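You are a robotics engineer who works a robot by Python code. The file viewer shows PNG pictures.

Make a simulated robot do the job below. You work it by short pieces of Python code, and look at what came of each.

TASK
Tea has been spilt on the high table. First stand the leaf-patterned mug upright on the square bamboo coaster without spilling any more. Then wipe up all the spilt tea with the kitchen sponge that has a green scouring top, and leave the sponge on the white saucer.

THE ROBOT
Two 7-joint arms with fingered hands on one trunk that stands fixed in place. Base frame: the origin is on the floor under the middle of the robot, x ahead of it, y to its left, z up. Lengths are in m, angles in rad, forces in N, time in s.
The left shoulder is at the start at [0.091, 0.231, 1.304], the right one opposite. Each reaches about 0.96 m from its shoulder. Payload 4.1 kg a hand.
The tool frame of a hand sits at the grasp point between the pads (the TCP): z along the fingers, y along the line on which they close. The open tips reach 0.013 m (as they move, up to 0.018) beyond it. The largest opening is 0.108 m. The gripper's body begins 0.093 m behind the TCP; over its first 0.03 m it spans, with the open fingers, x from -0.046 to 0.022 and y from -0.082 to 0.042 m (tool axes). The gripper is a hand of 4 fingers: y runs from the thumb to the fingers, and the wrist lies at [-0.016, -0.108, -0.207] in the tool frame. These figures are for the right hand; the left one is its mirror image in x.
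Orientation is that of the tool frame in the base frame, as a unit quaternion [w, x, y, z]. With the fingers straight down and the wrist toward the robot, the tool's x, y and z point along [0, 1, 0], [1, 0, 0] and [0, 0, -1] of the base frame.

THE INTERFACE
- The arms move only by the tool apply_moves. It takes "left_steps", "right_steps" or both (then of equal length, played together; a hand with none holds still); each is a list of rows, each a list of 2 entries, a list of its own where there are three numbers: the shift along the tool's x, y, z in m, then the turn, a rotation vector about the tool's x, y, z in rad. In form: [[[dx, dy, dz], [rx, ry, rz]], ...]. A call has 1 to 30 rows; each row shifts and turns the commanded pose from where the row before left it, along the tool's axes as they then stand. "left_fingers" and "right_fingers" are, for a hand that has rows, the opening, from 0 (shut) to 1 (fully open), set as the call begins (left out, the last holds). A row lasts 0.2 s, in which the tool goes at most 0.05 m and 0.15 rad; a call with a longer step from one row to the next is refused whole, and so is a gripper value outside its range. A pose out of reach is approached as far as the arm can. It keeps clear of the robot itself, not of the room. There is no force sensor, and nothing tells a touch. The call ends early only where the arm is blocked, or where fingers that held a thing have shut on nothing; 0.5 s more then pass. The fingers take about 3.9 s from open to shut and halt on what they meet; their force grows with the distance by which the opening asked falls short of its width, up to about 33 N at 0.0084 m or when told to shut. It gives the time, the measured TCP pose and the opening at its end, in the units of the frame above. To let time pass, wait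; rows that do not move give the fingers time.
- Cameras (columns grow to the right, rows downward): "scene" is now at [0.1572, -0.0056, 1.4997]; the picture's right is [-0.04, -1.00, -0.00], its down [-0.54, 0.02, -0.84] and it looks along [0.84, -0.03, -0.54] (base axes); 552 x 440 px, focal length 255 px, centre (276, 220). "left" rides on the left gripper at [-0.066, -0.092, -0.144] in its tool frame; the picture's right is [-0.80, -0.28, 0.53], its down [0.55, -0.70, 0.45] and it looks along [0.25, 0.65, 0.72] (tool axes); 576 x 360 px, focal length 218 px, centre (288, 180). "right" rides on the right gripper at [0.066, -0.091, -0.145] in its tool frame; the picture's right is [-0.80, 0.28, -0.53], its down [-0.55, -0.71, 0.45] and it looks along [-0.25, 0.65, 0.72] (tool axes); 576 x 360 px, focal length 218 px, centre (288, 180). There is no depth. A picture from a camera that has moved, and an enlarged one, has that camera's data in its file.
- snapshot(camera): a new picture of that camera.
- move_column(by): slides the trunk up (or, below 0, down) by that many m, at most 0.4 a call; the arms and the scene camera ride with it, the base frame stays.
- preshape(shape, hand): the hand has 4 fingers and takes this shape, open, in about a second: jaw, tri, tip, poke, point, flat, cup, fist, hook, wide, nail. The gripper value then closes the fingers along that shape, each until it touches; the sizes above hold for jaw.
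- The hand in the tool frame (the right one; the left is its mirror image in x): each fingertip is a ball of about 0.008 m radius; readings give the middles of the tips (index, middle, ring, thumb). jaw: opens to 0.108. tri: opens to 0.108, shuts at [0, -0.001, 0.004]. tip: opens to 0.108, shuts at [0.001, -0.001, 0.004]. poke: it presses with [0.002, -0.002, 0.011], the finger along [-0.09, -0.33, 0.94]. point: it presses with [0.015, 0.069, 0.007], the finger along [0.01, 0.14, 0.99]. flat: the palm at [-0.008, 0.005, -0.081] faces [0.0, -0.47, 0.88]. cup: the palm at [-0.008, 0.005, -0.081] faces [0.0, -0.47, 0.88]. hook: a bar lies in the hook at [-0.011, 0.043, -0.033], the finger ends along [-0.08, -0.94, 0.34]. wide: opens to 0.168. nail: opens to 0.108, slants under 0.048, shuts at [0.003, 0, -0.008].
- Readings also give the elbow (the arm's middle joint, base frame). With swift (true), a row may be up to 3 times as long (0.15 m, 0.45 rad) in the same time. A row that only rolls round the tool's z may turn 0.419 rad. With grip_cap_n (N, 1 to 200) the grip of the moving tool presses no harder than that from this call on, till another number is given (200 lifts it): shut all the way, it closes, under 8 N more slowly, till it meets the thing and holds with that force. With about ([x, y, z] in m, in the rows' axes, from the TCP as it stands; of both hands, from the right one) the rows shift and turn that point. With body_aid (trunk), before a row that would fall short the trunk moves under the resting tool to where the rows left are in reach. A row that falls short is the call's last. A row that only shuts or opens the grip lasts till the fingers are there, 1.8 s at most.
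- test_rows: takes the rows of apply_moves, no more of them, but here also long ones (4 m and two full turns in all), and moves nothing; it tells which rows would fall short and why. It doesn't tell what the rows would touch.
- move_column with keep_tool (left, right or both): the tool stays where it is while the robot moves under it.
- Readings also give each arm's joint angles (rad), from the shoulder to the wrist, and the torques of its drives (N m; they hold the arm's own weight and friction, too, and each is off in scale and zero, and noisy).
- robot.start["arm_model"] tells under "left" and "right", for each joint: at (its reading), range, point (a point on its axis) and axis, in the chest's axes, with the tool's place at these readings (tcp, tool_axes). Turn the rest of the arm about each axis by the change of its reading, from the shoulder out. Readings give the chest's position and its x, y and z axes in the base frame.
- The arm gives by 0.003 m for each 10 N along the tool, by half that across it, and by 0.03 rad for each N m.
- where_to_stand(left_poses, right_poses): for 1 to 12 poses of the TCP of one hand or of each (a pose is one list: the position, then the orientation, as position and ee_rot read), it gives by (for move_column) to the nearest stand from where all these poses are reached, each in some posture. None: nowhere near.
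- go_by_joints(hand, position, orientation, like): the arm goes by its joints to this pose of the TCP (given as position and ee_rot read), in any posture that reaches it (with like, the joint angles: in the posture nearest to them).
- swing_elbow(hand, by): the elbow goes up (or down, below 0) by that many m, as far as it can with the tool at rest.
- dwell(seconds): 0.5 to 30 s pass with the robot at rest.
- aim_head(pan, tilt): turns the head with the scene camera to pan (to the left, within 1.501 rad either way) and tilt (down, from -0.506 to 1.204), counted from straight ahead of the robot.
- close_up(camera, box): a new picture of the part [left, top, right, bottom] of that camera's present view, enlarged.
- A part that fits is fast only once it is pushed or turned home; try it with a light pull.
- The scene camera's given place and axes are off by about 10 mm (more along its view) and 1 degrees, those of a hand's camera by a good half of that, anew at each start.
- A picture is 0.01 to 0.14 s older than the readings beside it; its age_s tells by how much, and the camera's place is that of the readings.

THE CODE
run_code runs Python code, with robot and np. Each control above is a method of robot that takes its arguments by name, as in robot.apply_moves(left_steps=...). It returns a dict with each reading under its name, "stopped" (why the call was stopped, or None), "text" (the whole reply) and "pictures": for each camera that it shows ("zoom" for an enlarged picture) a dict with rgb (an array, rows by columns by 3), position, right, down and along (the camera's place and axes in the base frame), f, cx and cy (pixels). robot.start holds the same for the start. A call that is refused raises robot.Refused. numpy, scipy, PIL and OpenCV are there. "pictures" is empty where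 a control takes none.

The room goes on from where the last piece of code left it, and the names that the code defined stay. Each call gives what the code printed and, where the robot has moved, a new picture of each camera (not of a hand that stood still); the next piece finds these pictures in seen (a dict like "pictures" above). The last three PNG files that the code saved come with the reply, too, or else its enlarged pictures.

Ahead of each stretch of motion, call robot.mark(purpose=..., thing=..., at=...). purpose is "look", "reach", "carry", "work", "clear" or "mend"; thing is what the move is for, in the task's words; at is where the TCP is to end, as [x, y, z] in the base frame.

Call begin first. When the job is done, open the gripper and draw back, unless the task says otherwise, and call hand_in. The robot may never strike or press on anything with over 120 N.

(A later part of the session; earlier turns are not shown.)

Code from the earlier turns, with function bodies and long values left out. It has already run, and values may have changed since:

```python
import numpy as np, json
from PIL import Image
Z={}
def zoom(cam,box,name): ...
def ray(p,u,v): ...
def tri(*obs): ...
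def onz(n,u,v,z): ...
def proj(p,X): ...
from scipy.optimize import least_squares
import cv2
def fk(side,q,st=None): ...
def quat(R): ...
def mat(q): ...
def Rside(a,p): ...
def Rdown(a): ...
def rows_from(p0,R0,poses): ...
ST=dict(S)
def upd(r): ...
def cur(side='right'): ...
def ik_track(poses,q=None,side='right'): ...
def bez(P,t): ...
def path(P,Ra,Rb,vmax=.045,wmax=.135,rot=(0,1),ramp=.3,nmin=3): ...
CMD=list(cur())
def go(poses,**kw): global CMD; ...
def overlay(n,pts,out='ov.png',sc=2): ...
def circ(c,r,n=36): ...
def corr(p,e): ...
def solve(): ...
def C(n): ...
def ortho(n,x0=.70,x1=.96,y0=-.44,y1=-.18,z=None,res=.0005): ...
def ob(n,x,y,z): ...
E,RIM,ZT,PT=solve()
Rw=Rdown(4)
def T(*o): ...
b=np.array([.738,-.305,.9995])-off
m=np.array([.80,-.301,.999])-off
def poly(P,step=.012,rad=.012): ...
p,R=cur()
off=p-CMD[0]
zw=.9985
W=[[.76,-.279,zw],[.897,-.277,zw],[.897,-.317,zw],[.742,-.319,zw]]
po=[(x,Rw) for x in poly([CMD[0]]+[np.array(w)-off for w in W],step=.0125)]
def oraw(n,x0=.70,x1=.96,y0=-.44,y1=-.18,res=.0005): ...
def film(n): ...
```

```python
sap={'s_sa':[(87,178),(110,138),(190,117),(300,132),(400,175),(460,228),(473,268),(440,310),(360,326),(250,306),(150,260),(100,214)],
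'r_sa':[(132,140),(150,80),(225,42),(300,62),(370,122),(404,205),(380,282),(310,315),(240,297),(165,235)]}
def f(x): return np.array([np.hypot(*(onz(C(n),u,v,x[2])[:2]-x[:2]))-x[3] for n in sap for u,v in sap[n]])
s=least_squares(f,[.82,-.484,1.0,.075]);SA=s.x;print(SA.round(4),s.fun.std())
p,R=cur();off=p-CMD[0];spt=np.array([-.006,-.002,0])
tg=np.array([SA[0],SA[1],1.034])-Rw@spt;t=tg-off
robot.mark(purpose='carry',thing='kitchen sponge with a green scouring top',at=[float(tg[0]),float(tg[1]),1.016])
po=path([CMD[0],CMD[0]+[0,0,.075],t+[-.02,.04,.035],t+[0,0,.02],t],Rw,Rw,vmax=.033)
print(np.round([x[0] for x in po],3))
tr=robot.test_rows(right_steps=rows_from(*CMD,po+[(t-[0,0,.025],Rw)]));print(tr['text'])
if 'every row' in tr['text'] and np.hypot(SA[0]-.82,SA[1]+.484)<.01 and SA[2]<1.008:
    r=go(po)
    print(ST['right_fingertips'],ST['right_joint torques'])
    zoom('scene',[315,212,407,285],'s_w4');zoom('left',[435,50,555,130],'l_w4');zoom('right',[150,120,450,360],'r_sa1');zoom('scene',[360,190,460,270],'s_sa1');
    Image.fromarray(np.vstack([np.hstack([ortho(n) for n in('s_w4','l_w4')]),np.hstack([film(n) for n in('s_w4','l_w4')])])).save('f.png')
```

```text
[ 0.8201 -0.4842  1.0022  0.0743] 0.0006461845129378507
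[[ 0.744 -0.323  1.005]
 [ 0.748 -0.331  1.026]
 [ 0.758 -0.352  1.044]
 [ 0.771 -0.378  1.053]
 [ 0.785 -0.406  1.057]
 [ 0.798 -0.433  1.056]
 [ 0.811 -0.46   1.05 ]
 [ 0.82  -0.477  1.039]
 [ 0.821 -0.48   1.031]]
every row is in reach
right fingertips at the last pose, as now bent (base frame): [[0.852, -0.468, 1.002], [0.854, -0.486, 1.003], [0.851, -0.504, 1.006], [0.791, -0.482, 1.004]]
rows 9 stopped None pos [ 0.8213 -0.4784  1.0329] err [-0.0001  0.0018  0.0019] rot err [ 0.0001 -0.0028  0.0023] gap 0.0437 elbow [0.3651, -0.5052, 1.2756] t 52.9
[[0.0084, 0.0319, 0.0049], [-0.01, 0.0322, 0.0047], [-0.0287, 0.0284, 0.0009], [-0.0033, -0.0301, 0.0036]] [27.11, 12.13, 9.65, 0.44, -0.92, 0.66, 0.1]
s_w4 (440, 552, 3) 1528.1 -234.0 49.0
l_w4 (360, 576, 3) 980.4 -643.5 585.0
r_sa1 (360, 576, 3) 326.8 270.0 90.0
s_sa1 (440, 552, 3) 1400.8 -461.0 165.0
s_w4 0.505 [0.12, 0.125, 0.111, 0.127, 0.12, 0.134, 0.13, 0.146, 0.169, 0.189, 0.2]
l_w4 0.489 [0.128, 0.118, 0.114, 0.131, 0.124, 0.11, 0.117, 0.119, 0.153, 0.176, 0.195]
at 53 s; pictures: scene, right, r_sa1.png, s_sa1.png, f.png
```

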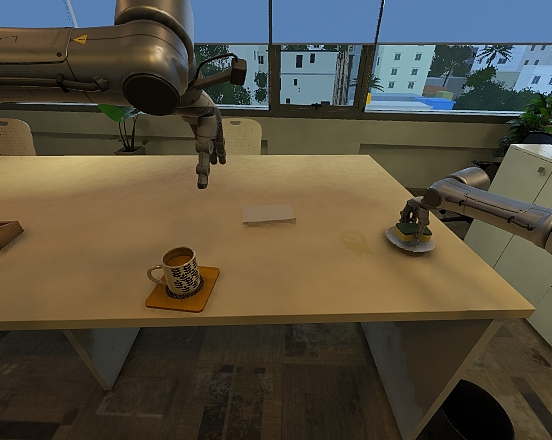

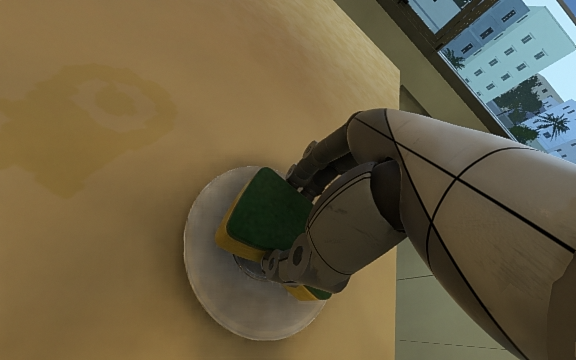

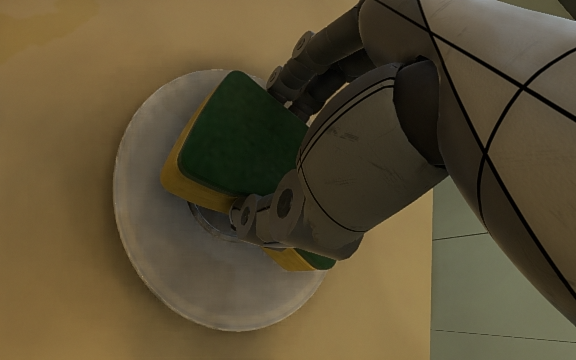

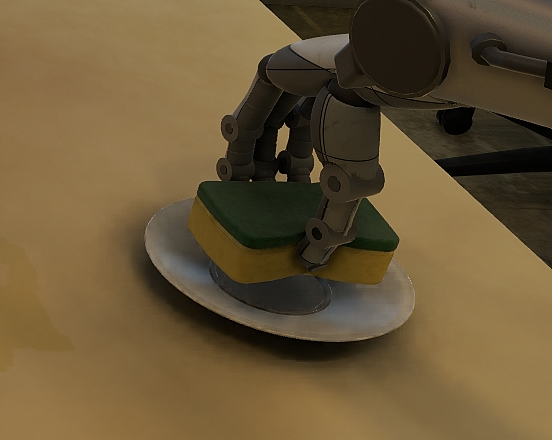

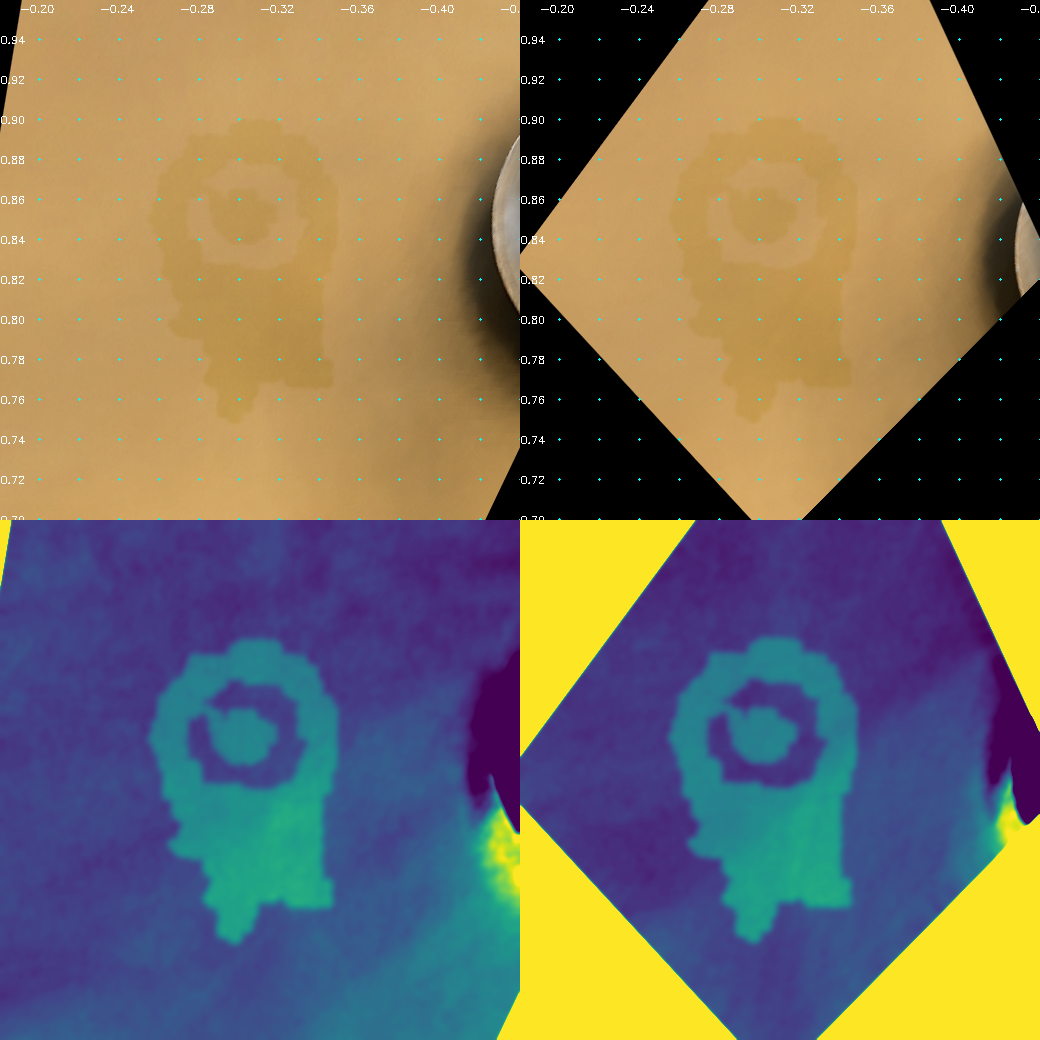

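```python
print('FL top',T(('s_sa1',199,185),('r_sa1',236,71)))
print('NL top',T(('s_sa1',248,240),('r_sa1',180,165)))
print('NR top',T(('s_sa1',396,242),('r_sa1',333,266)))
print('NL bot',T(('s_sa1',240,282),('r_sa1',161,183)))
print('NR bot',T(('s_sa1',380,283),('r_sa1',286,270)))
zoom('scene',[200,225,310,313],'s_c1');zoom('scene',[285,210,395,298],'s_c2');zoom('left',[300,70,570,260],'l_c3');
```

```text
FL top (array([ 0.8487, -0.4386,  1.041 ]), [0.0005, 0.0005])
NL top (array([ 0.7878, -0.4404,  1.0425]), [0.0003, 0.0003])
NR top (array([ 0.7908, -0.5301,  1.0379]), [0.0005, 0.0005])
NL bot (array([ 0.7867, -0.442 ,  1.0141]), [0.0008, 0.0008])
NR bot (array([ 0.7854, -0.5236,  1.0123]), [0.0016, 0.0016])
s_c1 (440, 552, 3) 1273.5 381.0 -25.0
s_c2 (440, 552, 3) 1273.5 -44.0 50.0
l_c3 (360, 576, 3) 412.8 30.3 208.4
at 53 s; pictures: s_c1.png, s_c2.png, l_c3.png
```

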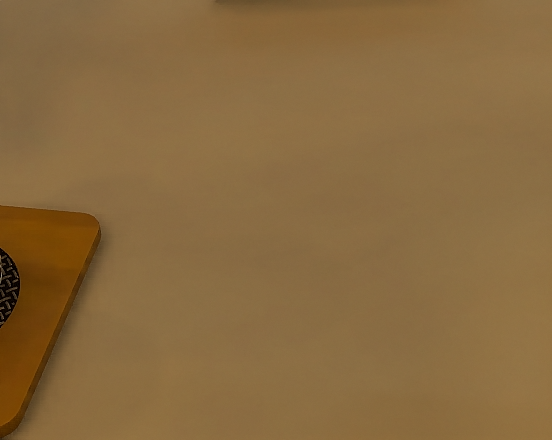

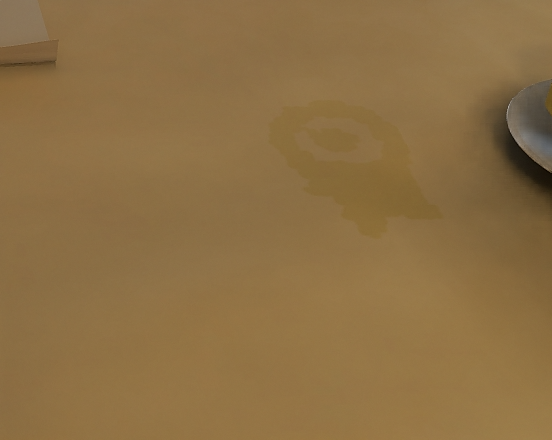

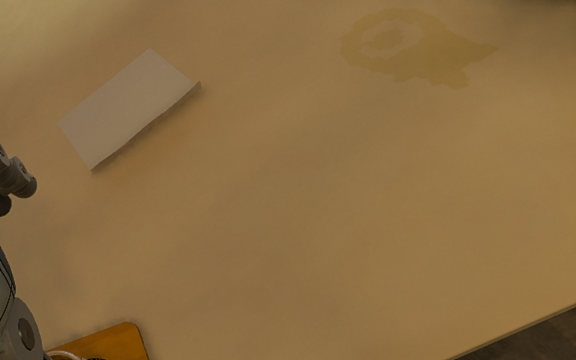

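```python
t=CMD[0]+[.001,0,-.0145]
r=go(path([CMD[0],t],Rw,Rw,vmax=.008))
print(ST['right_joint torques'])
up=t+[-.09,0,.15]
robot.mark(purpose='clear',thing='kitchen sponge with a green scouring top',at=up.tolist())
r=go([(t,Rw)],right_fingers=.82)
print(ST['right_fingertips'])
zoom('scene',[360,190,460,270],'s_sa2')
if ST['right_finger_gap']>.078:
    r=go(path([t,t+[0,0,.10],up],Rw,Rw,vmax=.04))
    zoom('scene',[360,190,460,270],'s_sa3');zoom('left',[490,0,576,75],'l_sa3');
```

```text
rows 3 stopped None pos [ 0.8217 -0.4783  1.0179] err [-0.0007  0.0019  0.0014] rot err [ 0.0001 -0.0028  0.0023] gap 0.0437 elbow [0.3659, -0.4998, 1.2671] t 53.9
[26.63, 12.14, 9.64, 0.47, -0.88, 0.82, 0.06]
rows 1 stopped None pos [ 0.8219 -0.4781  1.0181] err [-0.0005  0.0021  0.0016] rot err [ 0.0001 -0.0028  0.0023] gap 0.0897 elbow [0.3659, -0.4998, 1.2671] t 54.9
[[0.0092, 0.0517, 0.0038], [-0.0099, 0.052, 0.0051], [-0.0283, 0.053, 0.0002], [-0.0059, -0.0525, 0.0032]]
s_sa2 (440, 552, 3) 1400.8 -461.0 165.0
rows 6 stopped None pos [ 0.7324 -0.4778  1.1663] err [ 0.      0.0024 -0.0002] rot err [-0.0013 -0.0043 -0.0005] gap 0.09 elbow [0.2796, -0.5642, 1.3493] t 56.6
s_sa3 (440, 552, 3) 1400.8 -461.0 165.0
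l_sa3 (360, 576, 3) 1045.8 -806.4 864.0
at 57 s; pictures: scene, right, s_sa2.png, s_sa3.png, l_sa3.png
```

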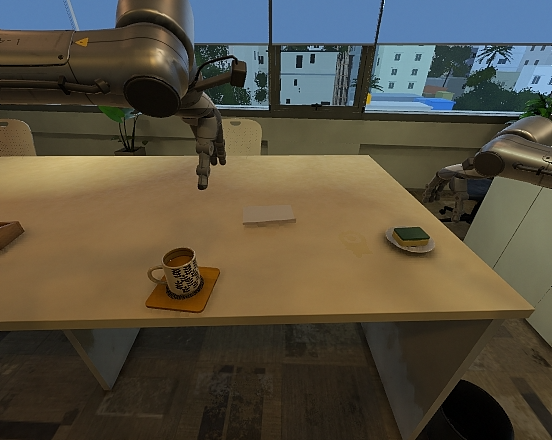

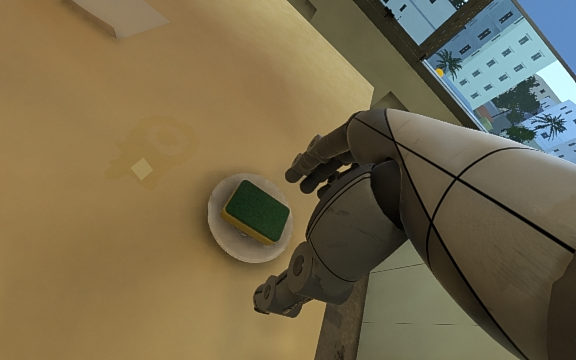

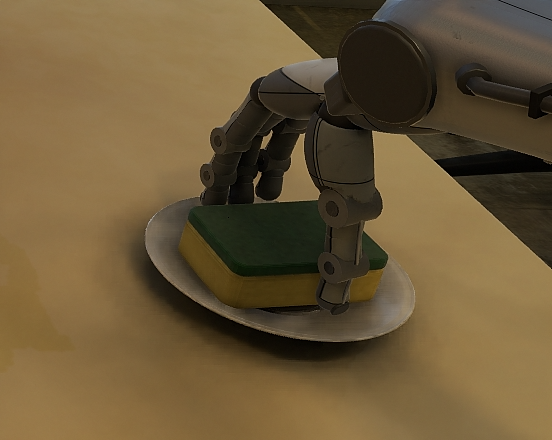

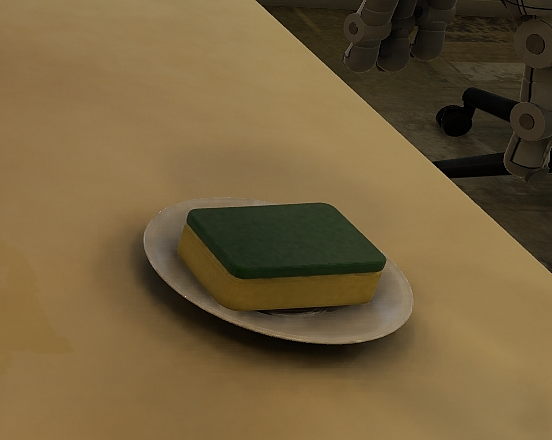

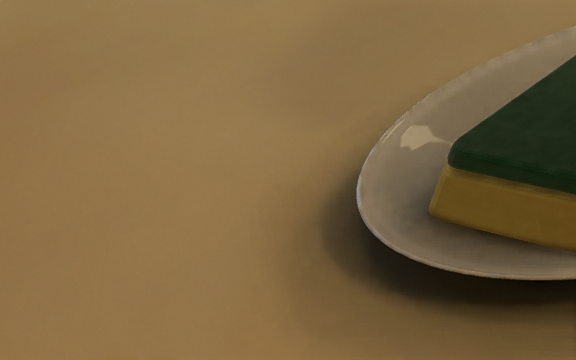

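```python
upd(robot.dwell(seconds=30))
zoom('scene',[315,212,407,285],'s_w5');zoom('right',[70,90,240,215],'r_w5');zoom('scene',[120,215,260,327],'s_mug9');zoom('scene',[300,185,460,313],'s_end')
Image.fromarray(np.vstack([np.hstack([ortho(n) for n in('s_w5','r_w5')]),np.hstack([film(n) for n in('s_w5','r_w5')])])).save('f.png')
```

```text
s_w5 (440, 552, 3) 1528.1 -234.0 49.0
r_w5 (360, 576, 3) 627.5 671.0 259.2
s_mug9 (440, 552, 3) 1000.6 613.9 19.6
s_end (440, 552, 3) 875.5 -81.5 120.3
s_w5 0.505 [0.006, 0.012, -0.009, 0.0, -0.008, 0.012, 0.008, 0.009, 0.027, 0.047, 0.041]
r_w5 0.505 [-0.005, -0.0, -0.006, -0.004, -0.004, -0.017, -0.019, -0.022, -0.004, 0.001, 0.037]
at 87 s; pictures: scene, s_mug9.png, s_end.png, f.png
```

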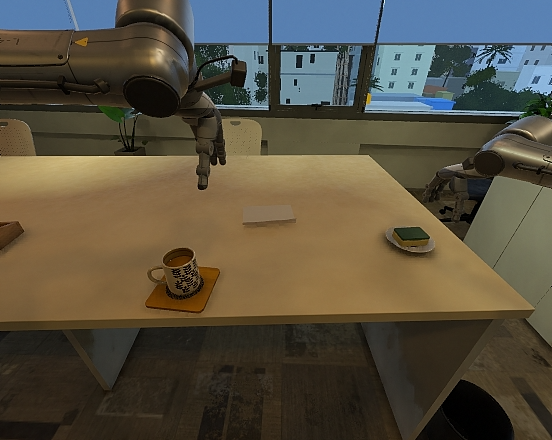

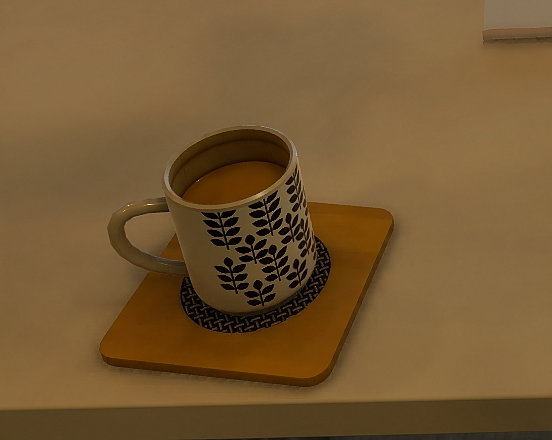

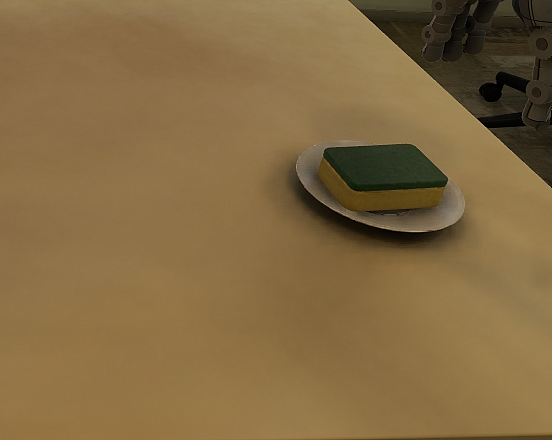

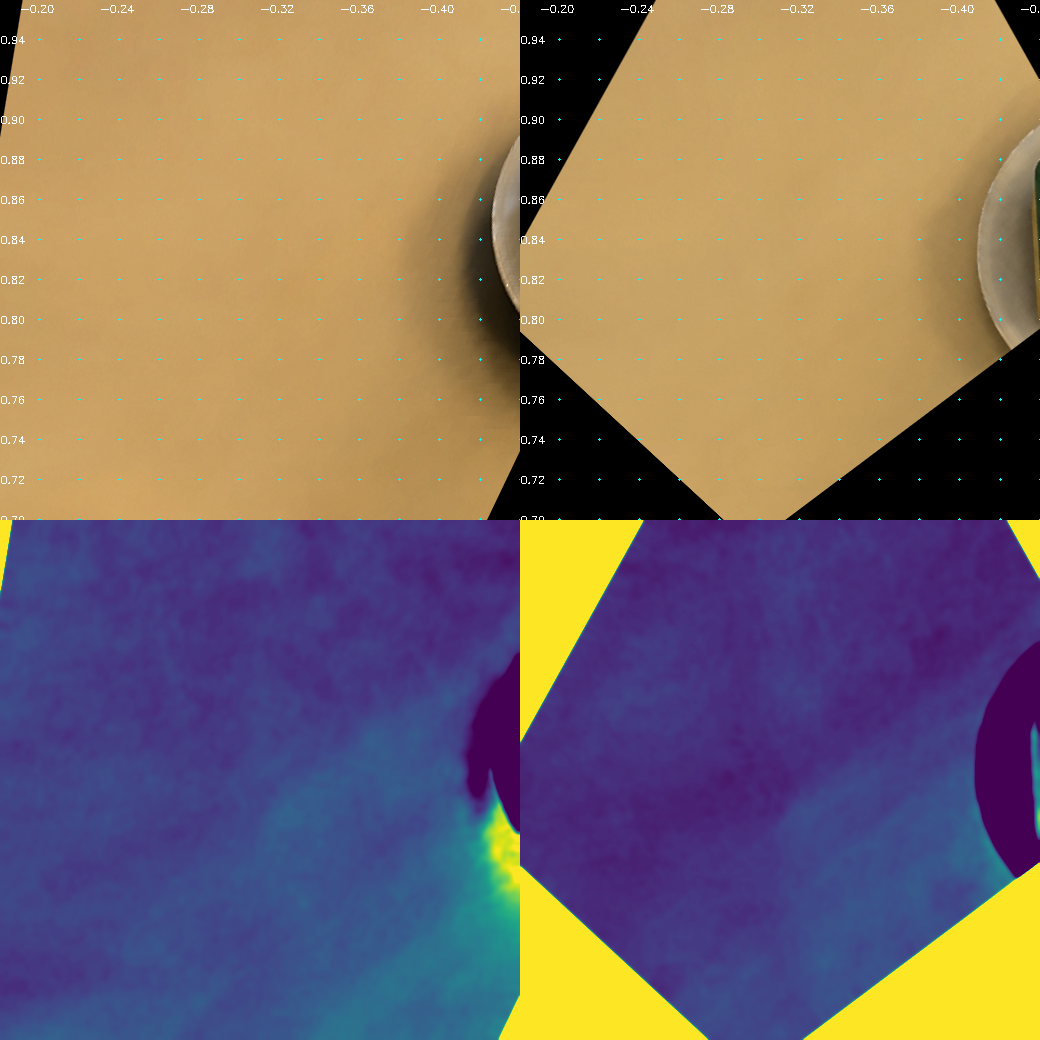

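Request:
hand_in()

```text
Handed in.
```

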